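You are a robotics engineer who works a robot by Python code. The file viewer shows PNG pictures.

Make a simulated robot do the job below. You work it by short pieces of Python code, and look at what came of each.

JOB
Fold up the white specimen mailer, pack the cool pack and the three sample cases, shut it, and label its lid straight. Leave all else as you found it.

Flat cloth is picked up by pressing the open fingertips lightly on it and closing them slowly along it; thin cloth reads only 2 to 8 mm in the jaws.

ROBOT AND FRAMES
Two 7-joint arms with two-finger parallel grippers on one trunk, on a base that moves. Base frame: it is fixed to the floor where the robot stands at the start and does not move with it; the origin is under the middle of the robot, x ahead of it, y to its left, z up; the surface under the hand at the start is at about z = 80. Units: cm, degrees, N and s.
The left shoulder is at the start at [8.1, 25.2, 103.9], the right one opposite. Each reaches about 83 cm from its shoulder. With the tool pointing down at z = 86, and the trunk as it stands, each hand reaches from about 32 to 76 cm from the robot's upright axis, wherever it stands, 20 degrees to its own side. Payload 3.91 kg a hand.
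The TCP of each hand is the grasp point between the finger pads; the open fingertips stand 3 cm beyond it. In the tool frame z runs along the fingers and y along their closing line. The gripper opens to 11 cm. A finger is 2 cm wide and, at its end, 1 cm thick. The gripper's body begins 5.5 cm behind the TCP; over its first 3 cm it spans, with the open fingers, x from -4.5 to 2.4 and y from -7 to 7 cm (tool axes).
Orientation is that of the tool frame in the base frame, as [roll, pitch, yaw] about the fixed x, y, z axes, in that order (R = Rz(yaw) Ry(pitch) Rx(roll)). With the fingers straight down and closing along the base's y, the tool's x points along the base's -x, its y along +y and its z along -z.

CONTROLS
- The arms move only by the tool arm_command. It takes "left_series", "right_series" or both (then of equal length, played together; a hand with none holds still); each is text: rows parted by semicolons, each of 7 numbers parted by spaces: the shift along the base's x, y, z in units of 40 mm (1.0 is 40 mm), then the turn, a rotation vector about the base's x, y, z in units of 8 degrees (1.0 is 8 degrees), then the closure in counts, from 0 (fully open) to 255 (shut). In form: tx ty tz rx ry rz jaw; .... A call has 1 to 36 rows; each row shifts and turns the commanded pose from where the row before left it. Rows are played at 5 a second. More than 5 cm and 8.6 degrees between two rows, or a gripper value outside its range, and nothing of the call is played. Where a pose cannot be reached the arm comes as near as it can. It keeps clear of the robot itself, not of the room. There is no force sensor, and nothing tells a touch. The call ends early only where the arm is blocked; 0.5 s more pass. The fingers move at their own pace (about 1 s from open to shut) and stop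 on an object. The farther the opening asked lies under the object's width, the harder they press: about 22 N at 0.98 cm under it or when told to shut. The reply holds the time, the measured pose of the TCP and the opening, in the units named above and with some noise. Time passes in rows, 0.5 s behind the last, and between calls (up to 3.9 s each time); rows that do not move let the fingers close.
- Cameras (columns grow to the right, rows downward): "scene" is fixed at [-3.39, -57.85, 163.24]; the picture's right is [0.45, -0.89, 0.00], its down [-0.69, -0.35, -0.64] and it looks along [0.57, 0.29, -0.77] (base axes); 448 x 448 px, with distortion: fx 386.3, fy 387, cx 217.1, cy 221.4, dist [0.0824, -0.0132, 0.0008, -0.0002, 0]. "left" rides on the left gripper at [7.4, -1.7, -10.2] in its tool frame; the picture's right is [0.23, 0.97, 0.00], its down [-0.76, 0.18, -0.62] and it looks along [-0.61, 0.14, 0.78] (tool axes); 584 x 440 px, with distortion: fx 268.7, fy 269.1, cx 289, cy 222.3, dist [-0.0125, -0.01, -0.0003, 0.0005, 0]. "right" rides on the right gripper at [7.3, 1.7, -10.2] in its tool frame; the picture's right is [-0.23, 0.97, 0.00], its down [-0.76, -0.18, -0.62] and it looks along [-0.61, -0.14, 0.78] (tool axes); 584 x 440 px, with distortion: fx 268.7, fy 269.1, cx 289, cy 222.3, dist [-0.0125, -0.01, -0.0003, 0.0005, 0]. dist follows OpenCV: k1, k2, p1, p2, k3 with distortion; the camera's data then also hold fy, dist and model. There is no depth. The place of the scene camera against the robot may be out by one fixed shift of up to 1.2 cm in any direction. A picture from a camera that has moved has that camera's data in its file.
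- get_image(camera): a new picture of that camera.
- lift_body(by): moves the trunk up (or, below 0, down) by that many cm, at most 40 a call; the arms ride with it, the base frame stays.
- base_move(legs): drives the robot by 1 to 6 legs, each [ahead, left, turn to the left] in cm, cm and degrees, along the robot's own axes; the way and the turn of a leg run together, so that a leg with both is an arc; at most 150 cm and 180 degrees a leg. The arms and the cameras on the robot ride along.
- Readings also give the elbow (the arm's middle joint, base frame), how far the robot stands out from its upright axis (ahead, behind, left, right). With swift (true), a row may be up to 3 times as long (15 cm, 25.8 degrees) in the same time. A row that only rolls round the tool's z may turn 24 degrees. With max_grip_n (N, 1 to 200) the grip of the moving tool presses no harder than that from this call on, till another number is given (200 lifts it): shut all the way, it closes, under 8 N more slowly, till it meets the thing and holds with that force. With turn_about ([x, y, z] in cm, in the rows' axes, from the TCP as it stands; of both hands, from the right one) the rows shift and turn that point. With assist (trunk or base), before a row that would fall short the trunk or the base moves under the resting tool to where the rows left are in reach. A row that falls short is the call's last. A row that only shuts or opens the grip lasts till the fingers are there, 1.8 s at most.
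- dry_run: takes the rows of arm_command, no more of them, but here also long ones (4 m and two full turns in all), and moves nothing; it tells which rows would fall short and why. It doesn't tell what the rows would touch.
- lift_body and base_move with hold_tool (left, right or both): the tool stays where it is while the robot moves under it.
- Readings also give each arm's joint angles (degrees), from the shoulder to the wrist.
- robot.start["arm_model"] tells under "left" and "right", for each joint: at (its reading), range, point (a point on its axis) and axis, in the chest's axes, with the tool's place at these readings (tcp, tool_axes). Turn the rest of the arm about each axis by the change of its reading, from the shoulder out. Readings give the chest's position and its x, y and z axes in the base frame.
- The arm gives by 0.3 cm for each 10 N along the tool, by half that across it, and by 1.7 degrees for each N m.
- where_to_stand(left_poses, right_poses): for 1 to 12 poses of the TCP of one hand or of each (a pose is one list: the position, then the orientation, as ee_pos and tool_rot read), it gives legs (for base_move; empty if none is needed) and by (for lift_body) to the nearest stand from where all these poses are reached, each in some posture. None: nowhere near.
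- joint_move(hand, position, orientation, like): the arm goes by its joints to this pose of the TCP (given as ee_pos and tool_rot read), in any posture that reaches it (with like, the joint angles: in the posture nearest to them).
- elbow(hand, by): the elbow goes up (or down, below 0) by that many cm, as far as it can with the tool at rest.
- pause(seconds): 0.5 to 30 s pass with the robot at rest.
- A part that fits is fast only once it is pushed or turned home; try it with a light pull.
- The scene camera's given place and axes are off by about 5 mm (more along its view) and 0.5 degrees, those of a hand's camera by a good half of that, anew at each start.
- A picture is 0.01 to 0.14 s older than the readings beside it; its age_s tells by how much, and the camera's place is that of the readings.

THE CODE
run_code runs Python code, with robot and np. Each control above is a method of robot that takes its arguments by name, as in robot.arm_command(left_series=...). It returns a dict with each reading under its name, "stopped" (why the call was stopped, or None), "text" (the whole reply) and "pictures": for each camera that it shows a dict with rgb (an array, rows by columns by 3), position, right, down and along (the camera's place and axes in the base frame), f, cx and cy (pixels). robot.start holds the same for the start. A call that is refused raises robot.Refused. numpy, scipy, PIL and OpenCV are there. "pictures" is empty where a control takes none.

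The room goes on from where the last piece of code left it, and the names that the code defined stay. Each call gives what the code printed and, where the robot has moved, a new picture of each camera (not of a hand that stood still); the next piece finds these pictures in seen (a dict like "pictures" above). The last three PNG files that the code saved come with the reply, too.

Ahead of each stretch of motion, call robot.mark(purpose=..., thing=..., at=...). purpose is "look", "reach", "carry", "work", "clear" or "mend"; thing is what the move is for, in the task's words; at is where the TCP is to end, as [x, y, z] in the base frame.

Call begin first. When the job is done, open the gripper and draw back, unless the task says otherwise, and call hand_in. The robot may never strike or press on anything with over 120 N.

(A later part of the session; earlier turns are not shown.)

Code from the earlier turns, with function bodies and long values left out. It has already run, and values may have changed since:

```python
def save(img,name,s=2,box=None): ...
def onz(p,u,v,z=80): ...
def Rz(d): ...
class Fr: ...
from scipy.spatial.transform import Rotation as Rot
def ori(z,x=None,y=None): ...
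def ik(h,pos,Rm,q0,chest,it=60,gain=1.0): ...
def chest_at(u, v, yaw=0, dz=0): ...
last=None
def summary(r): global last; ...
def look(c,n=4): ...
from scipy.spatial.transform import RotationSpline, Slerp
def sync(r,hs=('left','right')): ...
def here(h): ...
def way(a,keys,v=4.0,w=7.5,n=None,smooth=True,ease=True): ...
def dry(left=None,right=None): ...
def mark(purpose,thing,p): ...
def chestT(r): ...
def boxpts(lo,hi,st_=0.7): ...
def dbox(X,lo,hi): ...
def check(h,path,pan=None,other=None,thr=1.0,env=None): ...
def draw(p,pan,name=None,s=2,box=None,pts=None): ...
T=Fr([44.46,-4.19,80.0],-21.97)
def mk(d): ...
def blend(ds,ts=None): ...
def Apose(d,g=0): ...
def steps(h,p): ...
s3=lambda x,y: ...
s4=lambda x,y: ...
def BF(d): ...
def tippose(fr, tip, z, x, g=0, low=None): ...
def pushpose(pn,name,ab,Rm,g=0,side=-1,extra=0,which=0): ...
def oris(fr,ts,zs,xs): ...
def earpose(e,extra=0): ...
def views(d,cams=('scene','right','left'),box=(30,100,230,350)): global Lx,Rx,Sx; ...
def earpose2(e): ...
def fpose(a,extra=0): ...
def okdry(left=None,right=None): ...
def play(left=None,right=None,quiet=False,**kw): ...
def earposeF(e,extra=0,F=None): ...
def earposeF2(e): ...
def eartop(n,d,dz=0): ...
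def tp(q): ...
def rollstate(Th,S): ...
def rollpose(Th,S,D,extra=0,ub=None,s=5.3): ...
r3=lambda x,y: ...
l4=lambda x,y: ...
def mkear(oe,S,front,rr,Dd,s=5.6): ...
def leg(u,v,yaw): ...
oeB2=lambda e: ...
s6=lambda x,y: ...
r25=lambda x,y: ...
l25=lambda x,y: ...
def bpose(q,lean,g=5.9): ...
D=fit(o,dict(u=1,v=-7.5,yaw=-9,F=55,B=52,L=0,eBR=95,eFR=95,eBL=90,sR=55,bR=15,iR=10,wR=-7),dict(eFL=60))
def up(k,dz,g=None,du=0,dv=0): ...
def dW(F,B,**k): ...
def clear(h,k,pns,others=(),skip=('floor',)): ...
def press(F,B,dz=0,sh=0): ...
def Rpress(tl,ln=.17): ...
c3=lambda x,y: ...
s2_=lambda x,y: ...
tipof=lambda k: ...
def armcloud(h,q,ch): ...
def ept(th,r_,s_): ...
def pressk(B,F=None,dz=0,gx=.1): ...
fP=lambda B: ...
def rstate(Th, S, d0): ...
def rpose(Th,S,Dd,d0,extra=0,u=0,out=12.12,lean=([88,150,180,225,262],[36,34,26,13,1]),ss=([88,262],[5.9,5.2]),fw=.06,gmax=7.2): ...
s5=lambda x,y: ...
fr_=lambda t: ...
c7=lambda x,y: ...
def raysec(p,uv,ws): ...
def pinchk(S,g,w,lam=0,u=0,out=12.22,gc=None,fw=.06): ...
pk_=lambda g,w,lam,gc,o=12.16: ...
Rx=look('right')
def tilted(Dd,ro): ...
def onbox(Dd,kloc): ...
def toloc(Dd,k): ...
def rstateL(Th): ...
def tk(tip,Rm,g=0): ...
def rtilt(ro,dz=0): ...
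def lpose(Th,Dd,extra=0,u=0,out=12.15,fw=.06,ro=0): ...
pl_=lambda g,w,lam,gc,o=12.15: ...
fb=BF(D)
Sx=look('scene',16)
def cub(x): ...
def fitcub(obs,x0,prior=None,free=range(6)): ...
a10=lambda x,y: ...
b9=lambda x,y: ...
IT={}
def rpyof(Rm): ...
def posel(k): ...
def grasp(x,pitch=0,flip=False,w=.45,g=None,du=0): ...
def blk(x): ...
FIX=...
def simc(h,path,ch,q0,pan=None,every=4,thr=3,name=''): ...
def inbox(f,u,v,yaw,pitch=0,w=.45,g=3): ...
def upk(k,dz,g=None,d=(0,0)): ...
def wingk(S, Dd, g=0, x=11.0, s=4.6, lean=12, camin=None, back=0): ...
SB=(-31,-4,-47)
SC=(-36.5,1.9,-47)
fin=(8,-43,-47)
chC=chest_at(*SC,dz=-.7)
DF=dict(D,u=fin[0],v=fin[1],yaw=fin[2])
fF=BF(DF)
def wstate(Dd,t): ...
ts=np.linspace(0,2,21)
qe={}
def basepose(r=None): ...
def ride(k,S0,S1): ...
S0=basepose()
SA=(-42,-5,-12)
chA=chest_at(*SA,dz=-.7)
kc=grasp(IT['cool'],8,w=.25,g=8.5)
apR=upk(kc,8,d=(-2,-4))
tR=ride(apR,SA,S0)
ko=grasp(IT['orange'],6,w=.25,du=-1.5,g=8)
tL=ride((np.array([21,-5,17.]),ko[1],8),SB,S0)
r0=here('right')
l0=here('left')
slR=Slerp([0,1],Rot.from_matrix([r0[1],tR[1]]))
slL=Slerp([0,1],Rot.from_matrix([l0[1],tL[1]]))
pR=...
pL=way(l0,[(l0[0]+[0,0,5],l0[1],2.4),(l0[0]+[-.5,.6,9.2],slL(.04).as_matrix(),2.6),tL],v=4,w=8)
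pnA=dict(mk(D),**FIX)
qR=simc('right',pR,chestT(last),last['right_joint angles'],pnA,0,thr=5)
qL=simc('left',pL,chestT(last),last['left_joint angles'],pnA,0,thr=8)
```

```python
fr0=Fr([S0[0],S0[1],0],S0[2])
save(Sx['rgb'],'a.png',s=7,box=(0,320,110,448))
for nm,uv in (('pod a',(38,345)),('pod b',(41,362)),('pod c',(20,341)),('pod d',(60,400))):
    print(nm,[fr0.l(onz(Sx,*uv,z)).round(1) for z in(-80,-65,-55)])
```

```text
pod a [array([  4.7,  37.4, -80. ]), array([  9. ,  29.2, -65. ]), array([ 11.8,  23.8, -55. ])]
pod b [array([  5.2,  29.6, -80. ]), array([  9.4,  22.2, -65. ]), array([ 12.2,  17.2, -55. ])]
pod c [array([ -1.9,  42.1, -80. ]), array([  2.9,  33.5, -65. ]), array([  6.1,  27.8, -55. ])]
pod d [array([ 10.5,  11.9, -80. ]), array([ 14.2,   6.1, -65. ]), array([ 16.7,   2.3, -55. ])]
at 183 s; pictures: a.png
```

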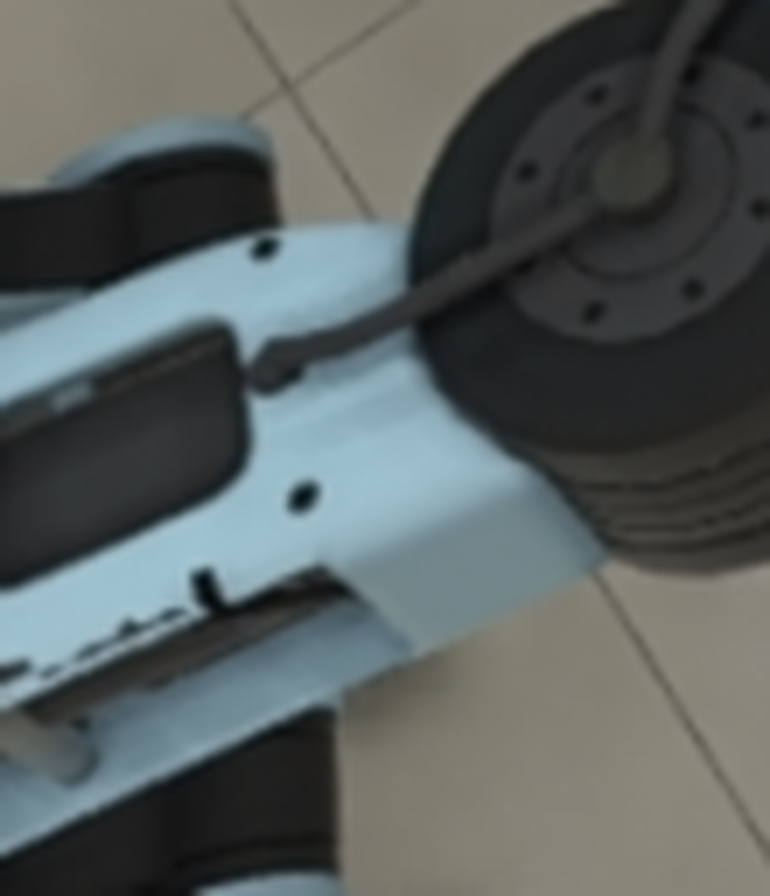

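```python
SA=(-42,-7,-16);chA=chest_at(*SA,dz=-.7)
tR=ride(apR,SA,S0)
slR=Slerp([0,1],Rot.from_matrix([r0[1],tR[1]]))
pR=[(r0[0],r0[1],2.6)]*2+way((r0[0],r0[1],2.6),[(r0[0]+[0,0,5],r0[1],2.6),(r0[0]+[-.6,-.8,9.3],slR(.04).as_matrix(),2.8),(np.array([-3.5,-27.5,13.5]),slR(.45).as_matrix(),6),tR],v=4,w=8)
check('right',pR,pnA,other=pL,thr=1.2)
for t in np.linspace(0,1,4):
    S=tuple(np.array(S0)*(1-t)+np.array(SA)*t)
    check('right',[ride(tR,S0,S)],pnA,thr=3);check('left',[ride(tL,S0,S)],pnA,thr=3)
mark('clear','mailer (folded; let go of its side walls)',tR[0])
r=play(left=pL,right=pR)
views(D)
```

```text
right near: {'finger-table': '0.94@0(0-1)', 'finger-floor': '0.74@0(0-1)', 'finger-fearR': '1.05@0(0-3)', 'finger-bearR': '1.05@0(0-3)', 'finger-outerR': '0.80@0(0-3)', 'finger-bridgeR': '0.90@0(0-3)', 'finger-innerR': '0.87@3(0-3)'}
right near: {}
left near: {}
right near: {}
left near: {}
right near: {}
left near: {}
right near: {}
left near: {}
left T-pos [-9.59 21.04 17.06] z[ 0.06  0.08 -0.99] x[-0.61 -0.78 -0.1 ] gap 7.94 q[133.  80. -75. 132. -77. 110. -56.] | err [0.16 0.04 0.06] 0.0deg
right T-pos [ -1.19 -31.79  11.14] z[ 0.03  0.13 -0.99] x[-0.12 -0.98 -0.14] gap 8.54 q[126.  21. -82.  73.  95. -93. -49.] | err [ 0.23 -0.12 -0.22] 0.8deg
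t 187.4 stopped None robot [-56.14  -2.5 ] -19.03 chest z 104.93
TEXT ["left joints allow a turn about the tool's z of: [110.0, -220.0]", "right joints allow a turn about the tool's z of: [220.0, -120.0]"]
at 187 s; pictures: scene, right, left, a.png, b.png, c.png
```

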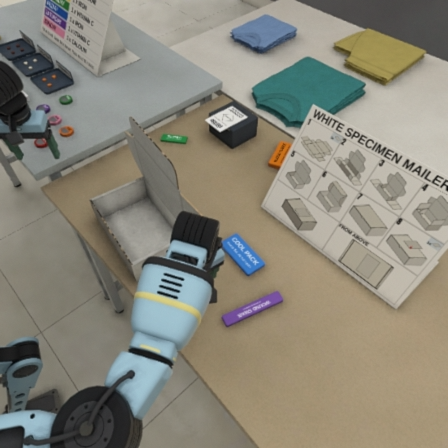

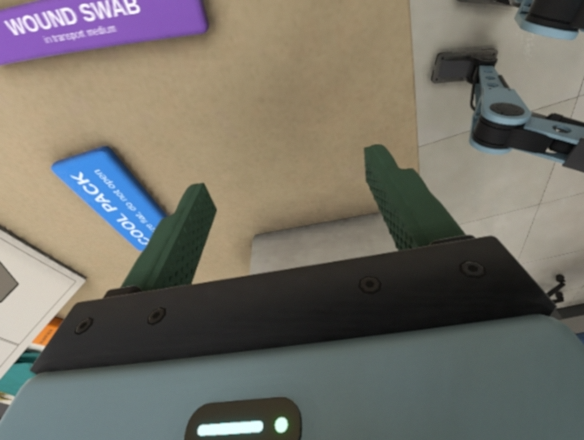

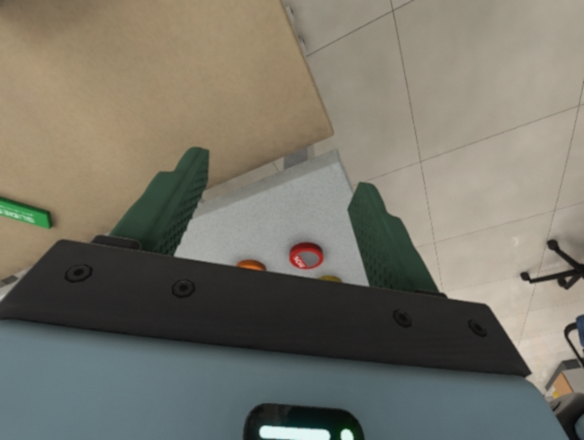

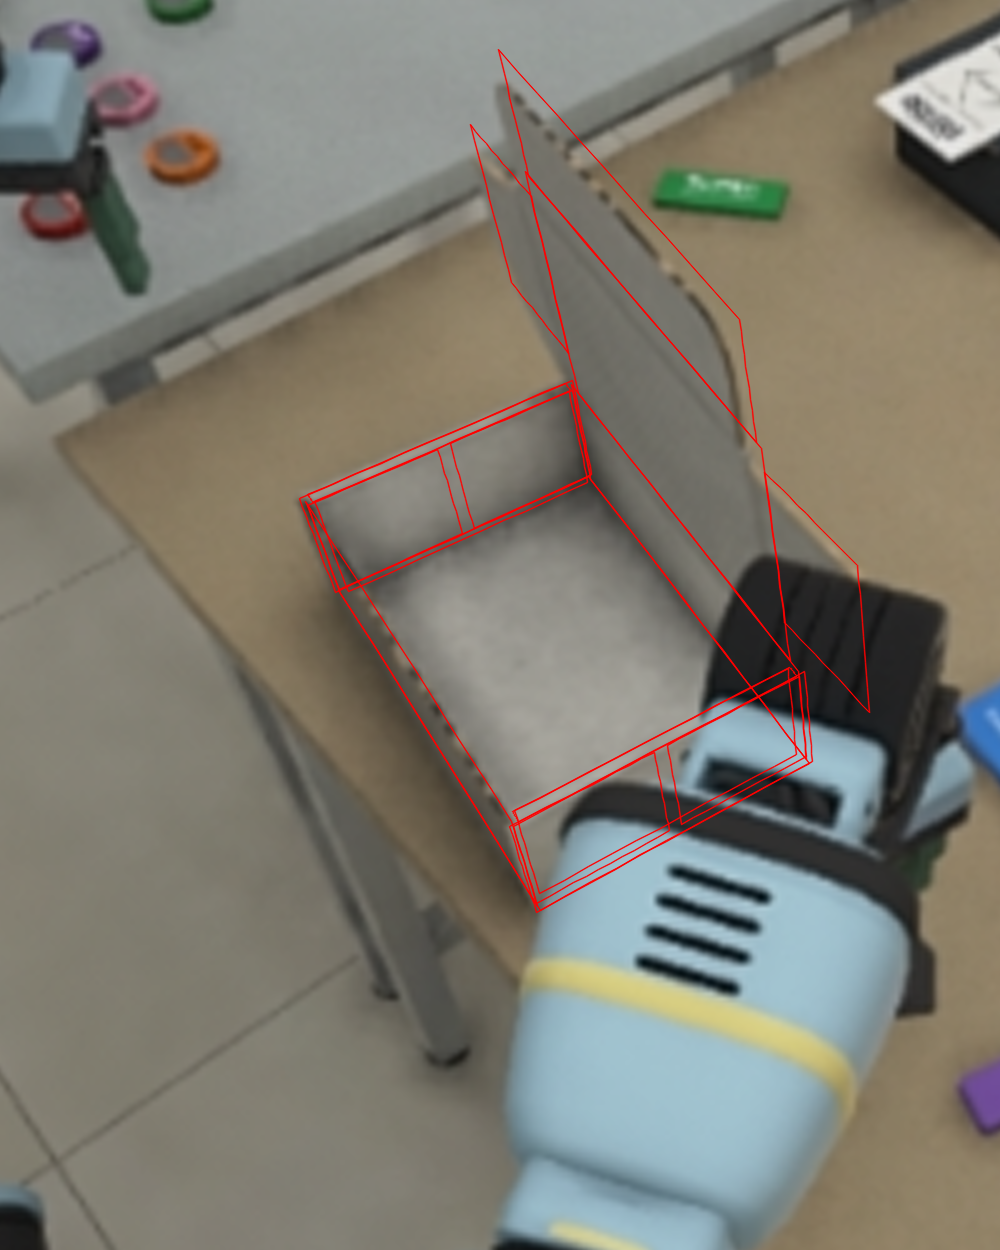

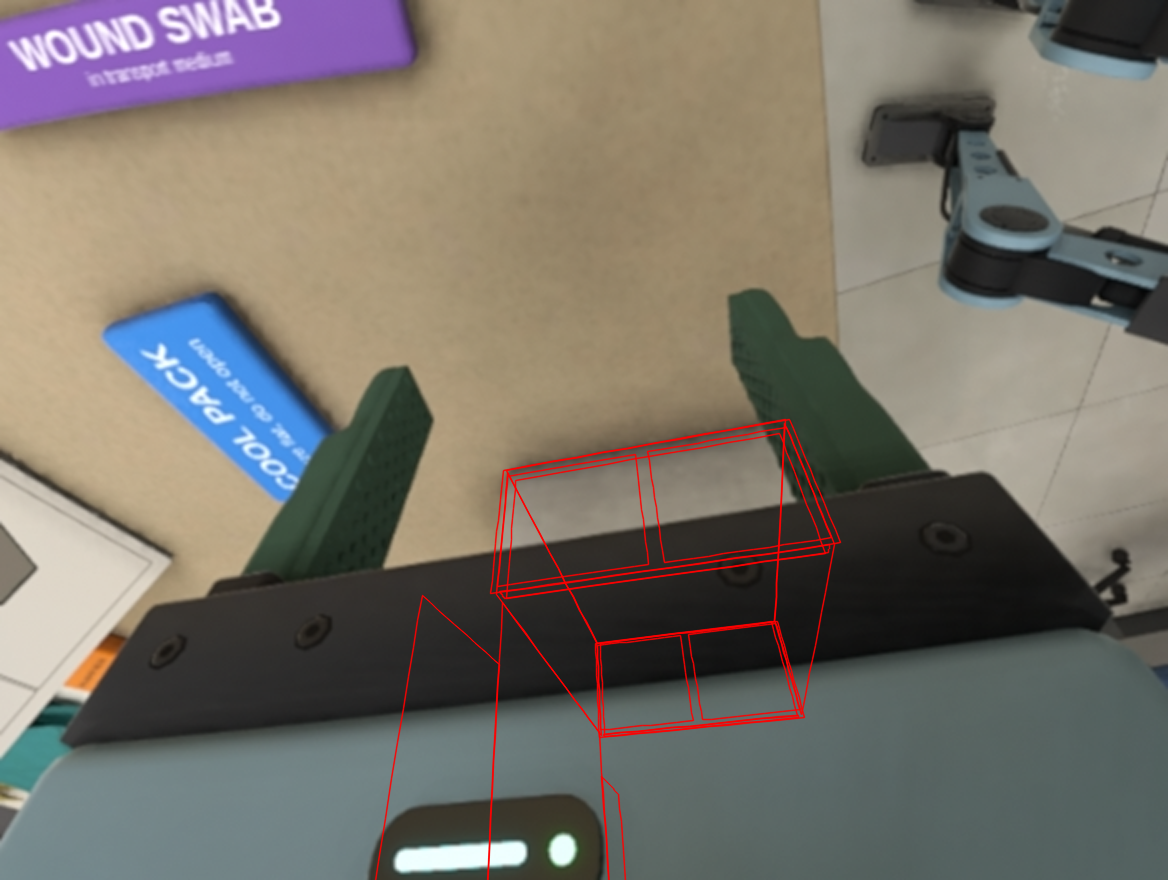

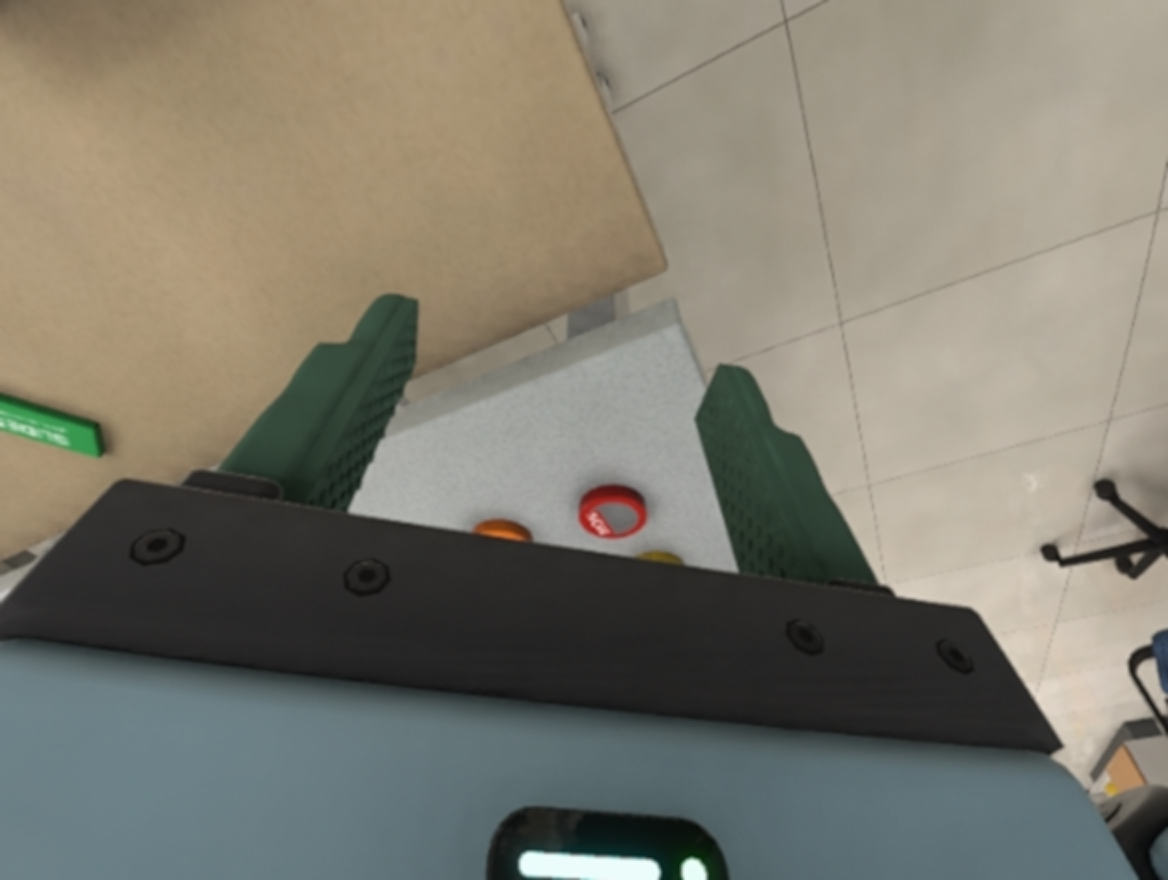

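```python
R_pre=Rx
mark('reach','cool pack',apR[0])
r=robot.base_move(legs=[leg(*SA)]);sync(r);summary(r);print(r['stopped'],r['stands out'])
def drawit(p,name,names=None,extra={},**k): draw(p,dict({n:(lambda b:(b[0],b[1]+[0,0,IT[n][5]],b[2],b[3]))(blk(IT[n])) for n in (names or IT)},**extra),name,**k)
Rx=look('right');Lx=look('left');drawit(Rx,'b.png');drawit(Lx,'c.png');drawit(R_pre,'a.png')
```

```text
left T-pos [ 2.93 19.07 17.09] z[ 0.06  0.09 -0.99] x[-0.57 -0.82 -0.11] gap 7.94 q[133.  80. -75. 132. -77. 110. -56.] | err [0. 0. 0.] 0.0deg
right T-pos [ 14.35 -33.13  11.06] z[ 0.02  0.14 -0.99] x[-0.07 -0.99 -0.14] gap 8.56 q[126.  21. -82.  73.  95. -93. -49.] | err [0. 0. 0.] 0.0deg
t 189.1 stopped None robot [-41.74  -6.88] -15.730000000000004 chest z 104.96
None [67.2, 31.5, 64.5, 41.8]
at 189 s; pictures: scene, right, left, b.png, c.png, a.png
```

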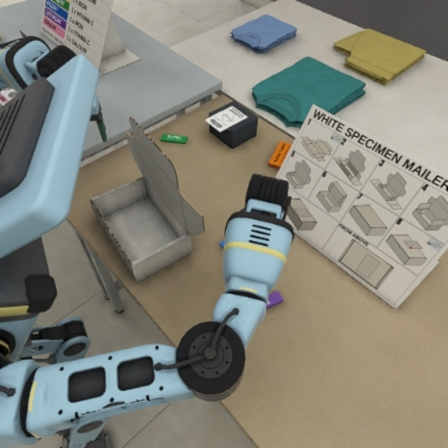

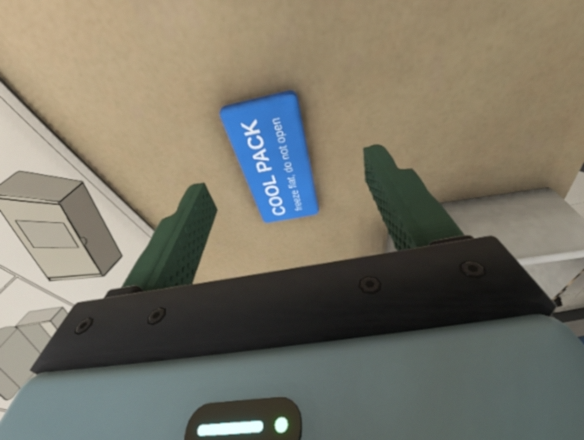

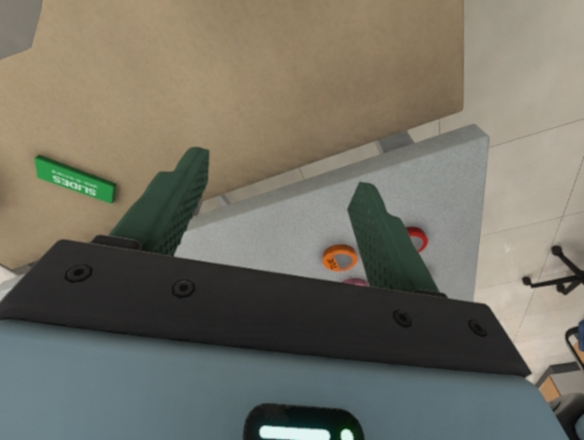

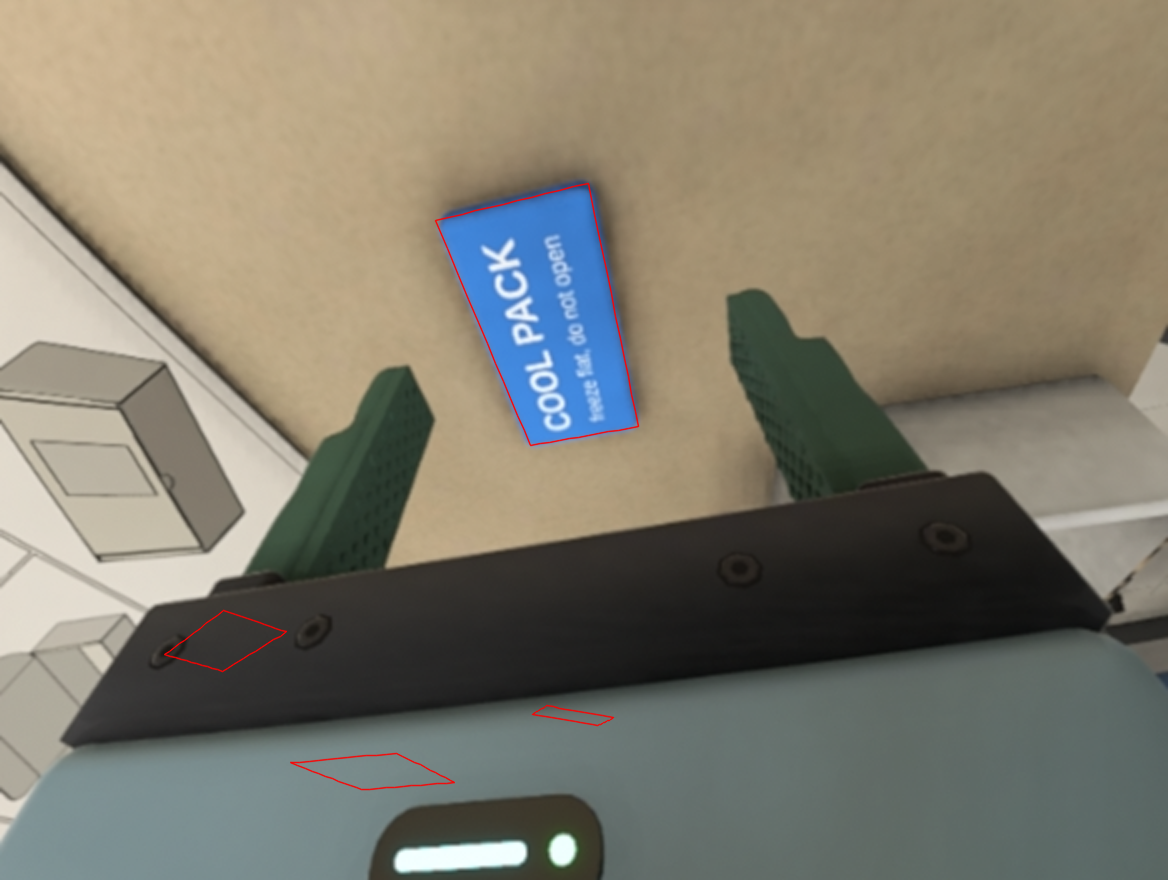

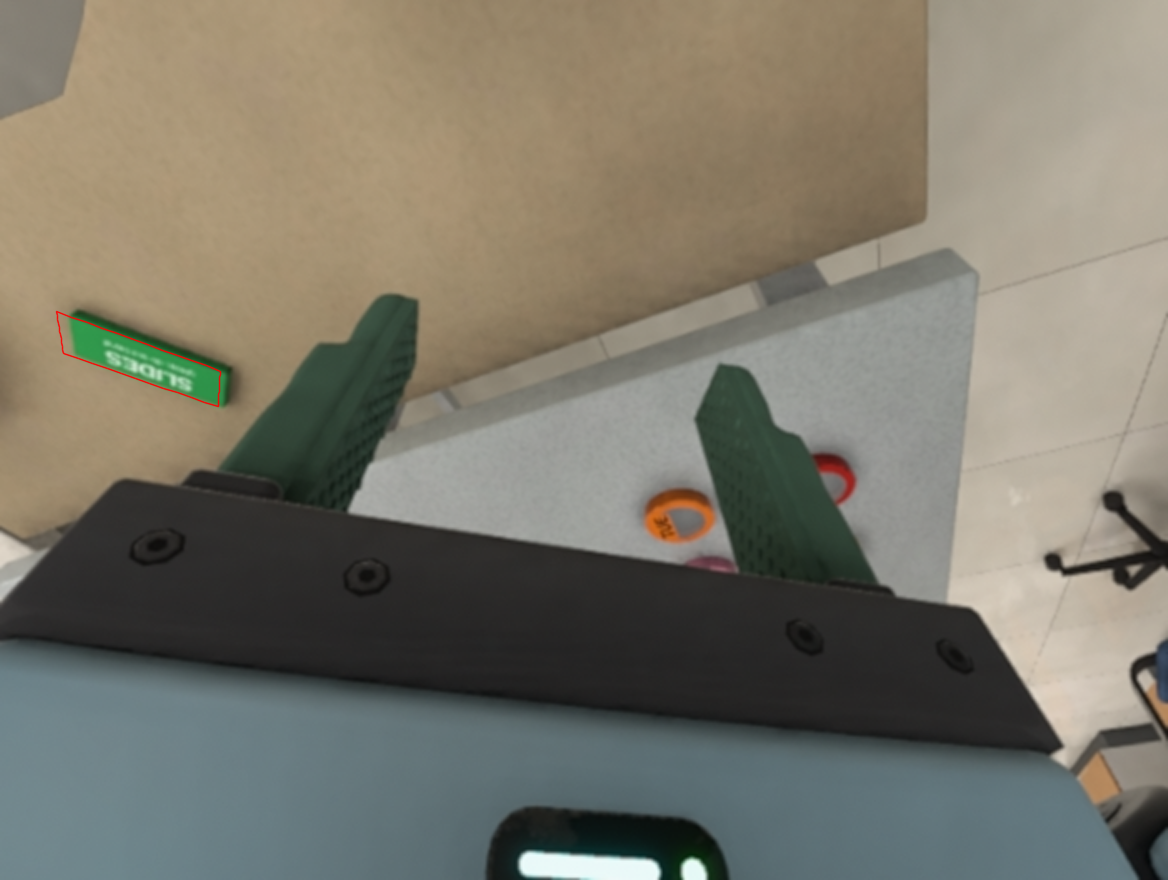

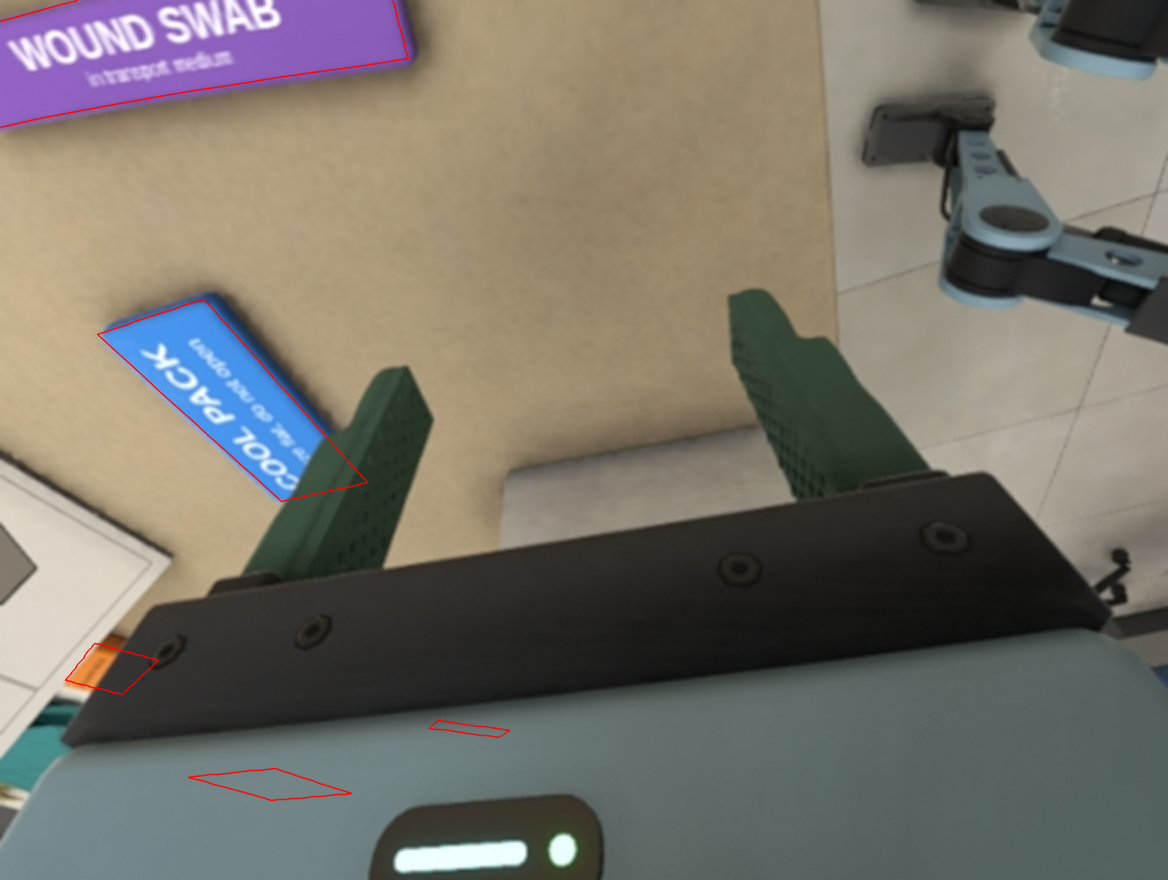

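```python
D['wR']=-12
pnA=dict(mk(D),**FIX)
IT['cool'][[0,1,5]]=[16.18,-28.85,1.1]
kc=grasp(IT['cool'],6,w=.17,g=7.3)
p1=way(here('right'),[upk(kc,3.5,d=(0,-.5)),upk(kc,.9),kc],v=2.6)
p1+=way(p1[-1],[kc],n=1)
check('right',p1,pnA,thr=2)
def held(k,x,kgr):
    # item block following the hand
    Rb,o,lo,hi=blk(x);Q=k[1]@kgr[1].T;return (Q@Rb,Q@(o-kgr[0])+k[0],lo,hi)
def checkheld(path,x,kgr,pan,thr=1.0):
    out={}
    for i,k in enumerate(path):
        Rb,o,lo,hi=held(k,x,kgr);X=boxpts(lo,hi,.5)@Rb.T+o
        for n,(Rm,oo,l2,h2) in pan.items():
            d_=dbox((X-oo)@Rm,l2,h2).min()
            if d_<thr and d_<out.get(n,[9])[0]: out[n]=(d_,i)
    print('held near',{k:'%.2f@%d'%v for k,v in out.items()})
kcp=inbox(fb,.6,5.8,0,6,w=.17+.22,g=0)
kc0=(kc[0],kc[1],0)
sl=Slerp([0,1],Rot.from_matrix([kc[1],kcp[1]]))
p2=way(kc0,[upk(kc0,2.5,d=(0,-1)),(np.array([9,-34,10.]),sl(.08).as_matrix()),(np.array([-1.5,-29,13.3]),sl(.45).as_matrix()),(np.array([-2,-16,13.5]),sl(.9).as_matrix()),upk(kcp,9.3,d=(-.6,-2.5)),upk(kcp,6.5),upk(kcp,1.2)],v=4,w=8)
p2+=way(p2[-1],[kcp],v=.7)
check('right',p2,pnA,other=[here('left')],thr=2);checkheld(p2,IT['cool'],kc,pnA,1.5)
q=simc('right',p1+p2,chestT(last),last['right_joint angles'],pnA,6)
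dry(right=p1+p2)
```

```text
right near: {'body-wingR': '1.68@1(1-5)', 'finger-table': '0.17@4(3-5)'}
right near: {'finger-table': '0.39@22(0-22)', 'body-wingR': '1.63@1(0-1)', 'wrist-other': '1.26@17(17-22)', 'finger-floor': '0.19@22(19-22)', 'body-outerL': '1.05@22(20-22)', 'body-bridgeL': '0.95@22(20-22)', 'body-innerL': '1.05@22(20-22)', 'body-fearL': '1.51@22(21-22)', 'body-bearL': '1.82@22(22-22)'}
held near {'lid': '0.96@17', 'back': '0.97@21', 'floor': '0.02@22'}
   0 [126.  20. -84.  72.  95. -92. -49.] e0.0 elbow [-12. -50.  25.]
   6 [123.  15. -89.  67.  94. -87. -49.] e0.0 elbow [-10. -48.  24.]
   12 [134.  37. -88. 113. 100. -88.   8.] e0.0 elbow [-19. -58.  29.]
   18 [139.  16. -90. 112.  99. -87.  73.] e0.0 elbow [-12. -48.  32.]
   24 [132. -15. -95.  83.  93. -84.  89.] e0.0 elbow [ -8. -31.  28.]
   28 [127. -15. -96.  83.  88. -83.  89.] e0.0 elbow [ -7. -31.  26.]
 right margin 8 err 0.00 end [127. -15. -96.  83.  88. -83.  89.] arm near {'tuck': '2.3@28', 'lid': '2.4@28'}
29 rows: right hand would fall short: row 24 (row 24: the arm would meet the robot's body; short by 2.5 cm and 0.0 degrees; another posture of the arm reaches the last pose; with assist the robot looks for a place from which the rows are in reach)
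at 189 s; pictures: scene
```

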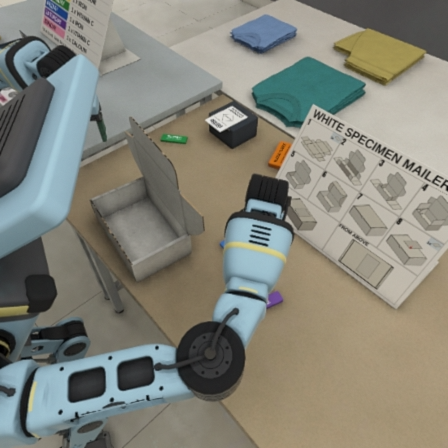

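```python
l0=here('left')
dry(right=p1+p2,left=way(l0,[upk(l0,0,d=(4,7))]))
for vv in (3,0,-5.8):
    kx=inbox(fb,.6,vv,0,6,w=.39,g=0)
    px_=way(kc0,[upk(kc0,2.5,d=(0,-1)),(np.array([9,-34,10.]),sl(.08).as_matrix()),(np.array([-1.5,-29,13.3]),sl(.45).as_matrix()),upk(kx,9.3,d=(-.6,-2.5)),upk(kx,6.5),kx],v=4,w=8)
    print(vv);dry(right=p1+px_)
```

```text
29 rows: right hand would fall short: row 24 (row 24: the arm would meet the robot's body; short by 2.5 cm and 0.0 degrees; another posture of the arm reaches the last pose; with assist the robot looks for a place from which the rows are in reach)
3
24 rows: every row is in reach
0
24 rows: every row is in reach
-5.8
24 rows: every row is in reach
at 189 s; pictures: scene
```

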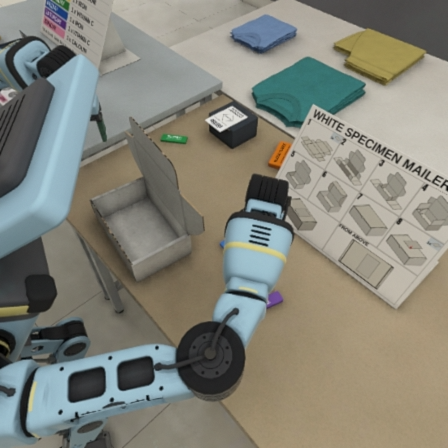

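```python
kcp=inbox(fb,.6,-5.8,0,6,w=.17+.22,g=0)
sl=Slerp([0,1],Rot.from_matrix([kc[1],kcp[1]]))
p2=way(kc0,[upk(kc0,2.5,d=(0,-1)),(np.array([9,-34,10.]),sl(.1).as_matrix()),(np.array([-1.2,-28,13.2]),sl(.6).as_matrix()),(np.array([-1.2,-19,13.3]),sl(.95).as_matrix()),upk(kcp,8.8,d=(-.3,-.8)),upk(kcp,6.0),upk(kcp,1.2)],v=4,w=8)
p2+=way(p2[-1],[kcp],v=.7)
check('right',p2,pnA,other=[here('left')],thr=1.5);checkheld(p2,IT['cool'],kc,pnA,1.5);dry(right=p1+p2)
mark('reach','cool pack',kc[0])
r=play(right=p1[:-1]+[kc0],max_grip_n=12)
Rx=look('right');drawit(Rx,'b.png',['cool'])
```

```text
right near: {'finger-floor': '0.19@20(17-20)', 'finger-table': '0.39@20(18-20)', 'body-outerR': '1.05@20(19-20)', 'body-bridgeR': '0.95@20(19-20)', 'body-innerR': '1.05@20(19-20)'}
held near {'lid': '0.98@15', 'wingR': '1.35@14', 'back': '0.97@19', 'floor': '0.02@20'}
27 rows: every row is in reach
left T-pos [ 2.94 19.07 17.11] z[ 0.06  0.09 -0.99] x[-0.57 -0.82 -0.11] gap 7.94 q[133.  80. -75. 132. -77. 110. -56.] | err [0.01 0.   0.02] 0.0deg
right T-pos [ 16.14 -28.99   3.27] z[ 0.01  0.11 -0.99] x[-0.08 -0.99 -0.11] gap 5.78 q[119.  14. -85.  67.  89. -88. -48.] | err [-0.02  0.17  0.01] 0.2deg
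t 191.7 stopped None robot [-41.7  -6.9] -15.730000000000004 chest z 104.97
TEXT ["right joints allow a turn about the tool's z of: [220.0, -120.0]"]
at 192 s; pictures: scene, right, b.png
```

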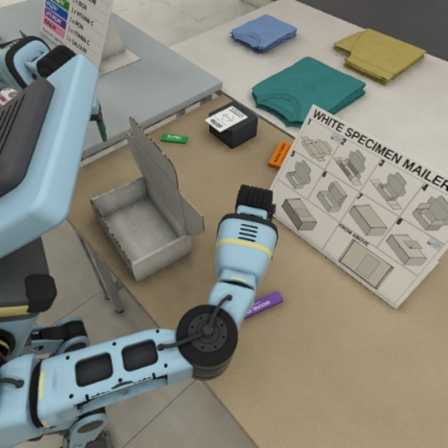

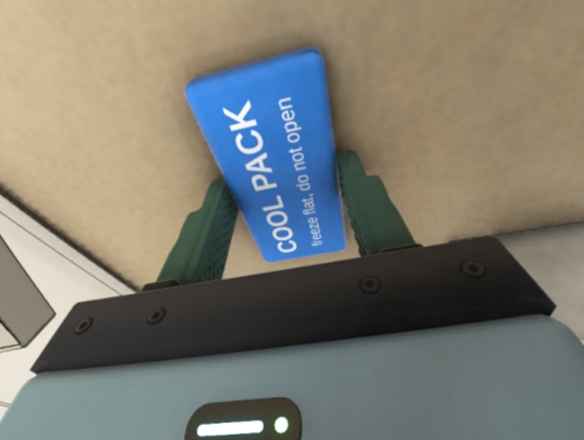

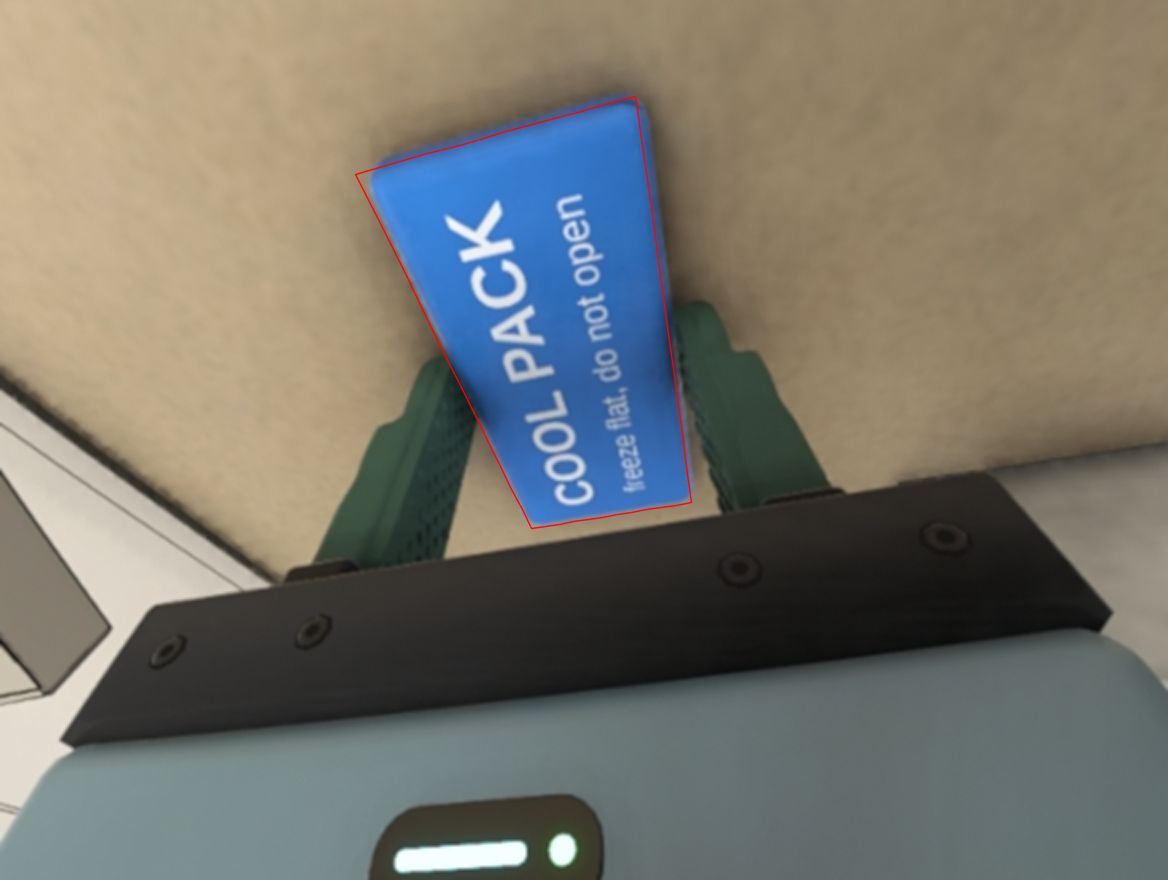

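```python
mark('carry','cool pack',kcp[0])
r=play(right=p2)
Rx=look('right');Sx=look('scene')
hb=held(here('right'),IT['cool'],kc);draw(Rx,dict(mk(D),c=(hb[0],hb[1]+[0,0,1.1],hb[2],hb[3])),'b.png');
```

```text
left T-pos [ 2.94 19.07 17.1 ] z[ 0.06  0.09 -0.99] x[-0.57 -0.82 -0.11] gap 7.94 q[133.  80. -75. 132. -77. 110. -56.] | err [0.01 0.   0.01] 0.0deg
right T-pos [  0.24 -12.69   3.67] z[ 0.1  -0.01 -0.99] x[-0.99  0.12 -0.1 ] gap 5.78 q[126.   5. -95. 103.  85. -85.  90.] | err [-0.21  0.12  0.19] 0.1deg
t 196.2 stopped None robot [-41.7  -6.9] -15.730000000000004 chest z 105.24
TEXT ["right joints allow a turn about the tool's z of: [80.0, -260.0]"]
at 196 s; pictures: scene, right, b.png
```

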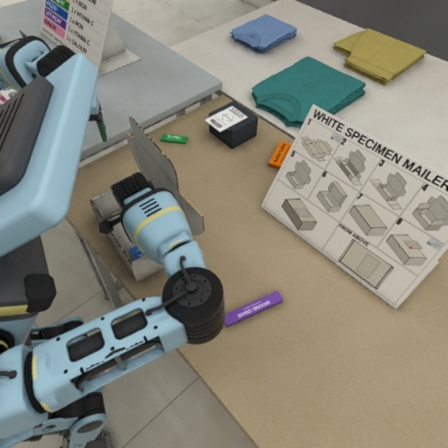

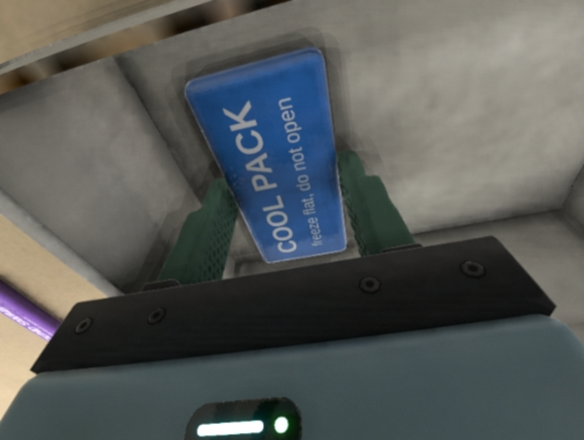

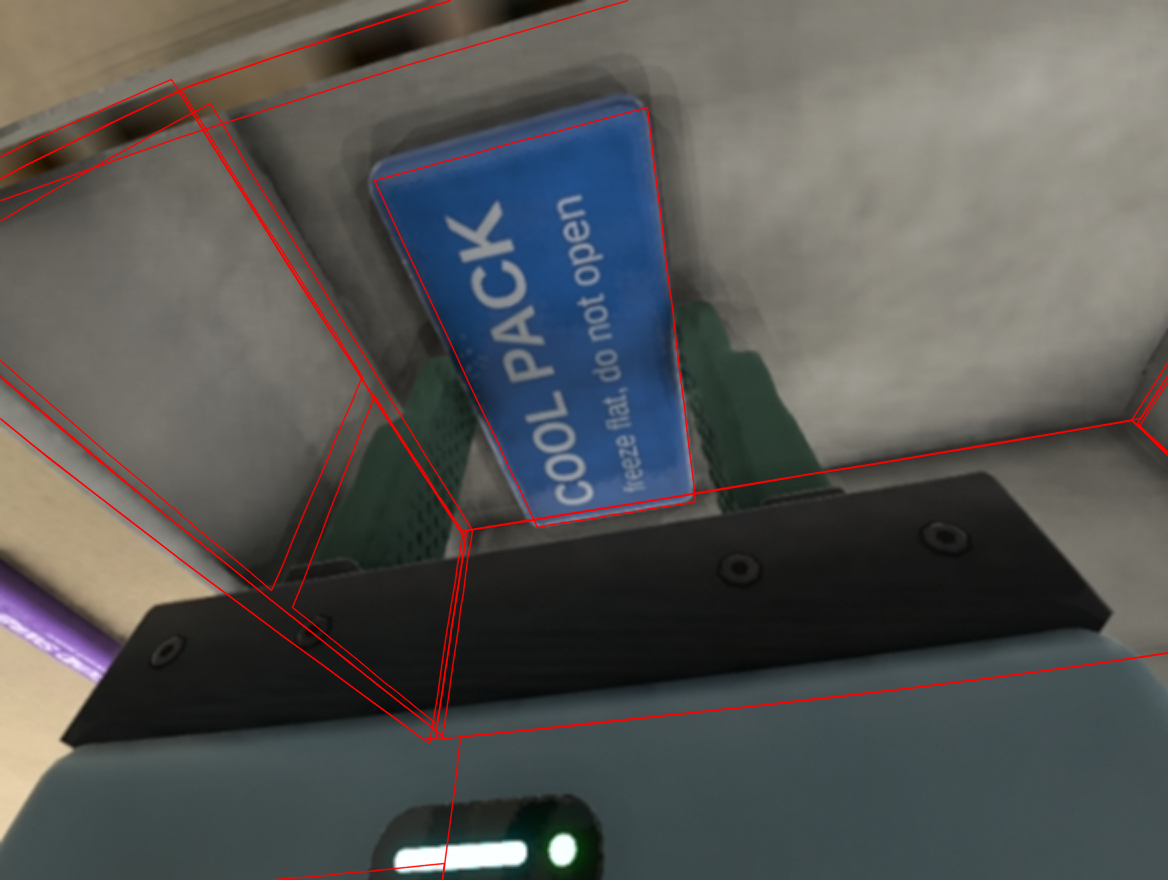

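```python
k0=upk(kcp,-.15)
IT['swab'][[0,1,4,5]]=[7.65,-41.45,2.65,1.3]
ks=grasp(IT['swab'],15,w=.17,g=4.6)
sl=Slerp([0,1],Rot.from_matrix([kcp[1],ks[1]]))
k1=(k0[0],k0[1],6.7)
p3=[k0,k1]+way(k1,[upk(k1,4),upk(k1,8.8,d=(-.4,-.5)),(np.array([-1,-24,12.8]),sl(.4).as_matrix(),5.5),(np.array([2,-37,10.]),sl(.9).as_matrix(),4.6),upk(ks,3.5,d=(-.8,.2))],v=4)
check('right',p3,pnA,thr=1.2);simc('right',p3,chestT(last),last['right_joint angles'],pnA,0)
mark('clear','cool pack',upk(k1,8.8)[0]);r=play(right=p3[:6],quiet=True) if False else None
mark('reach','wound swab case',ks[0])
r=play(right=p3)
Rx=look('right');drawit(Rx,'b.png',['swab']);Sx=look('scene');draw(Sx,mk(D),'a.png',s=5,box=(60,100,260,350));
```

```text
right near: {'finger-table': '0.24@0(0-1)', 'finger-floor': '0.04@0(0-1)', 'body-outerR': '0.90@0(0-1)', 'body-bridgeR': '0.80@0(0-1)', 'body-innerR': '0.90@0(0-1)', 'finger-fearR': '1.05@1(1-2)', 'finger-bearR': '1.05@1(1-2)', 'finger-bridgeR': '0.75@1(1-3)', 'finger-innerR': '0.65@1(1-3)'}
 right margin 25 err 0.00 end [128.  44. -94. 108.  80. -81.  64.] arm near {'lid': '2.7@0', 'tuck': '2.8@2', 'wingR': '2.9@0'}
left T-pos [ 2.93 19.07 17.11] z[ 0.06  0.09 -0.99] x[-0.57 -0.82 -0.11] gap 7.94 q[133.  81. -75. 132. -77. 110. -56.] | err [0.   0.   0.02] 0.0deg
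right T-pos [  6.17 -40.99   6.82] z[ 0.25 -0.07 -0.97] x[-0.93  0.25 -0.26] gap 4.66 q[126.  44. -92. 108.  79. -83.  64.] | err [ 0.07  0.06 -0.01] 0.1deg
t 199.8 stopped None robot [-41.7  -6.9] -15.730000000000004 chest z 105.25
TEXT ["right joints allow a turn about the tool's z of: [110.0, -230.0]"]
at 200 s; pictures: scene, right, b.png, a.png
```

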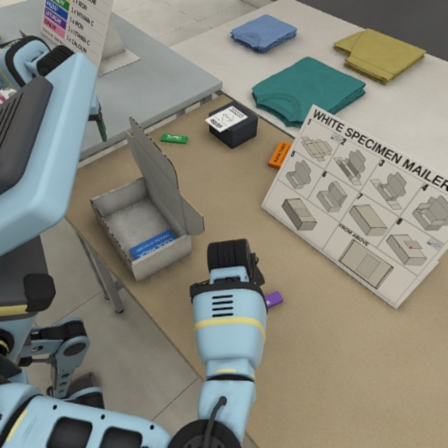

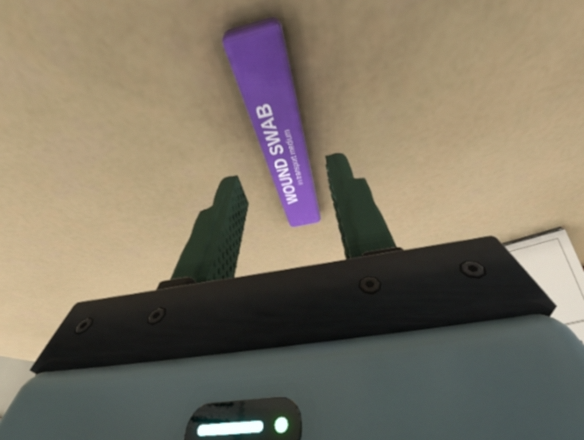

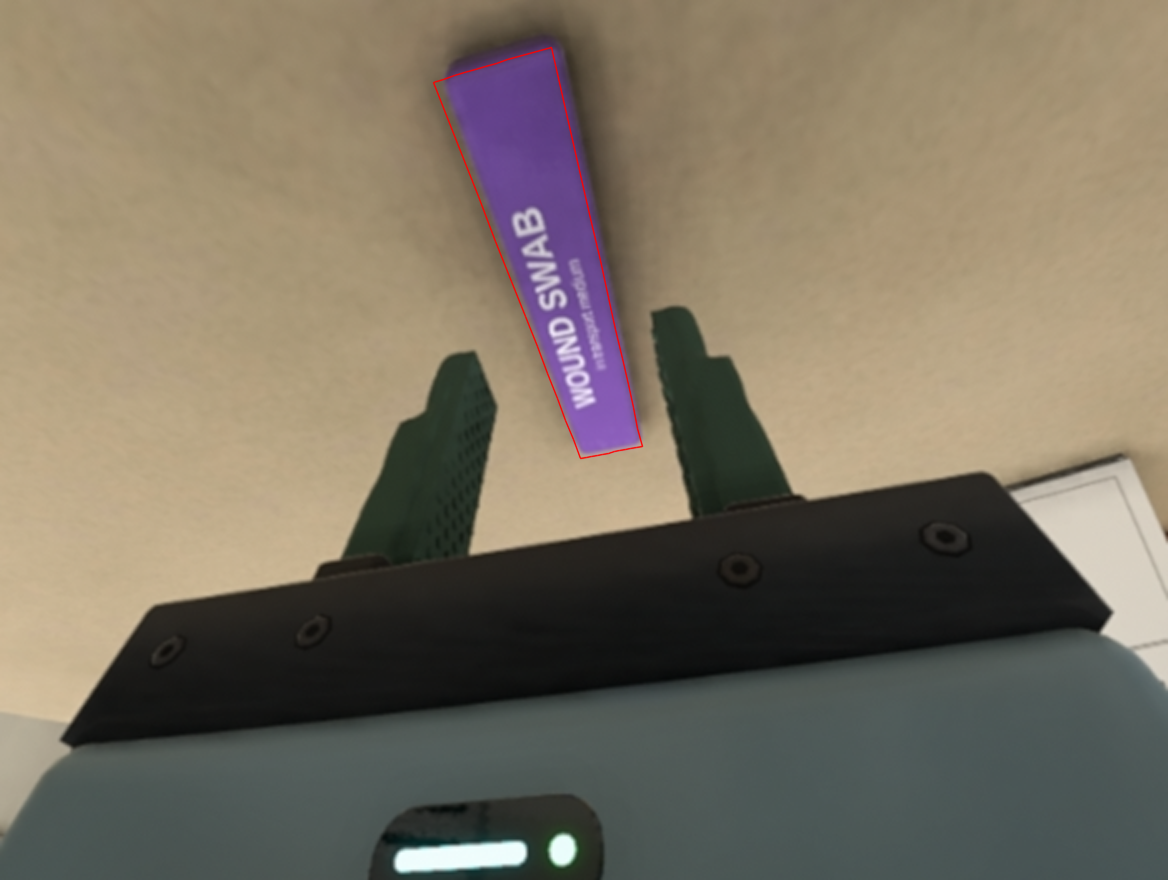

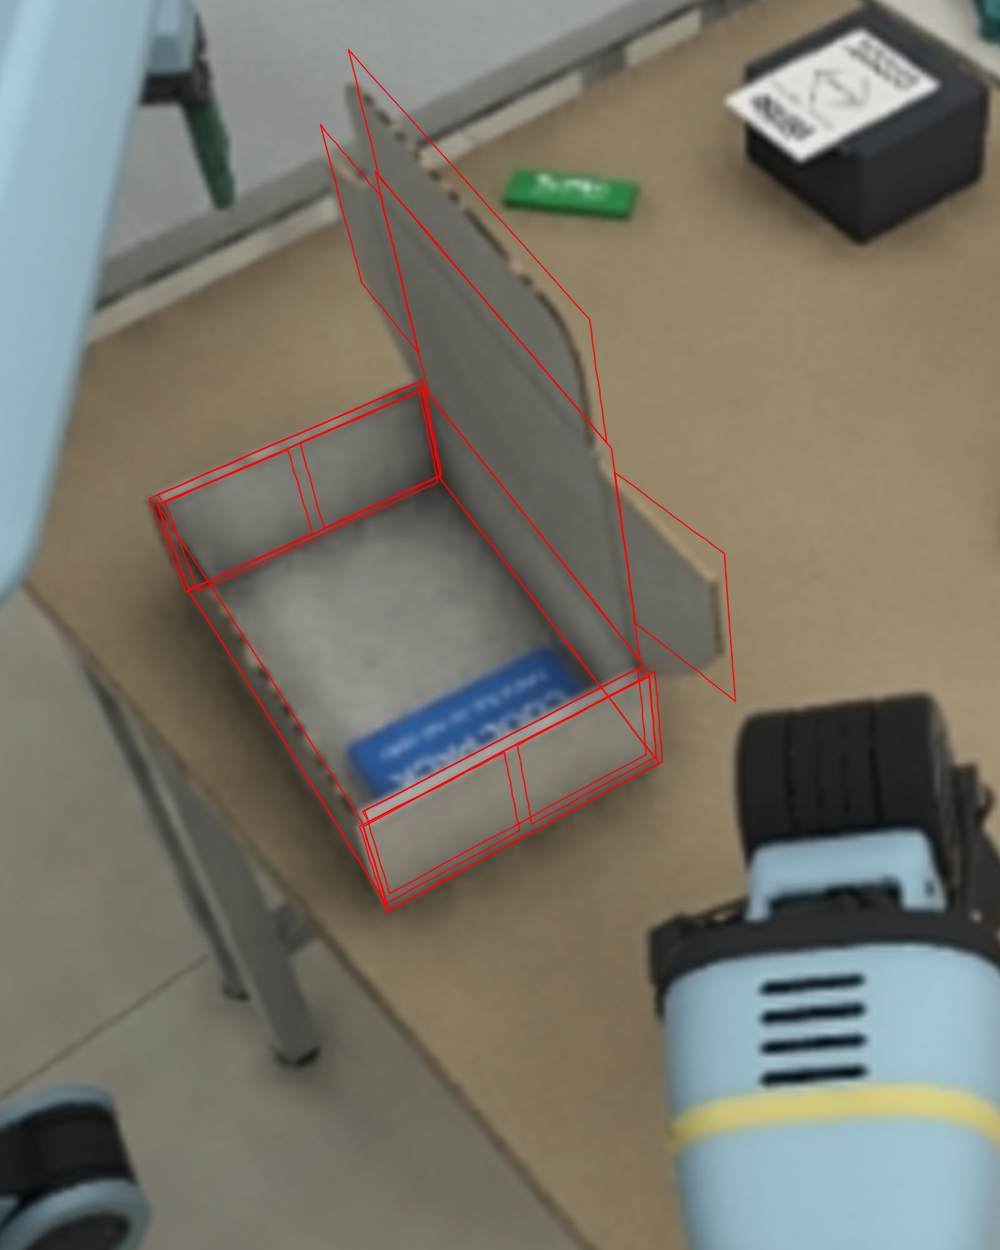

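```python
IT['swab'][[0,1,2]]=[7.5,-41.28,-15.3];D['L']=2.5;pnA=dict(mk(D),**FIX)
ks=grasp(IT['swab'],15,w=.17,g=4.6);ks0=(ks[0],ks[1],0)
p4=way(here('right'),[upk(ks,.8),ks],v=1.8)
ksp=inbox(fb,-.1,4.0,44,15,w=.17+.2,g=0)
sl=Slerp([0,1],Rot.from_matrix([ks[1],ksp[1]]))
p5=way(ks0,[upk(ks0,2.5,d=(-.8,.3)),(np.array([-1,-33,11.5]),sl(.25).as_matrix()),(np.array([-3,-18,13.4]),sl(.75).as_matrix()),upk(ksp,8.8,d=(-.9,-2.2)),upk(ksp,5.5),upk(ksp,1.2)],v=4,w=8)
p5+=way(p5[-1],[ksp],v=.7)
coolb=held(kcp,IT['cool'],kc)
pnI=dict(pnA,cool=coolb)
check('right',p5,pnI,other=[here('left')],thr=1.5);checkheld(p5,IT['swab'],ks,pnI,1.5);simc('right',p4+p5,chestT(last),last['right_joint angles'],pnA,0);dry(right=p4+p5)
```

```text
right near: {'body-lid': '0.94@11(11-16)', 'finger-floor': '0.17@16(13-16)', 'finger-table': '0.37@16(14-16)', 'body-front': '0.67@16(15-16)'}
held near {'front': '1.07@11', 'back': '1.42@15', 'innerL': '1.27@15', 'floor': '0.00@16', 'cool': '1.01@14'}
 right margin 18 err 0.00 end [124.  -5. -94.  99.  78. -76.  53.] arm near {}
20 rows: every row is in reach
at 200 s; pictures: scene
```

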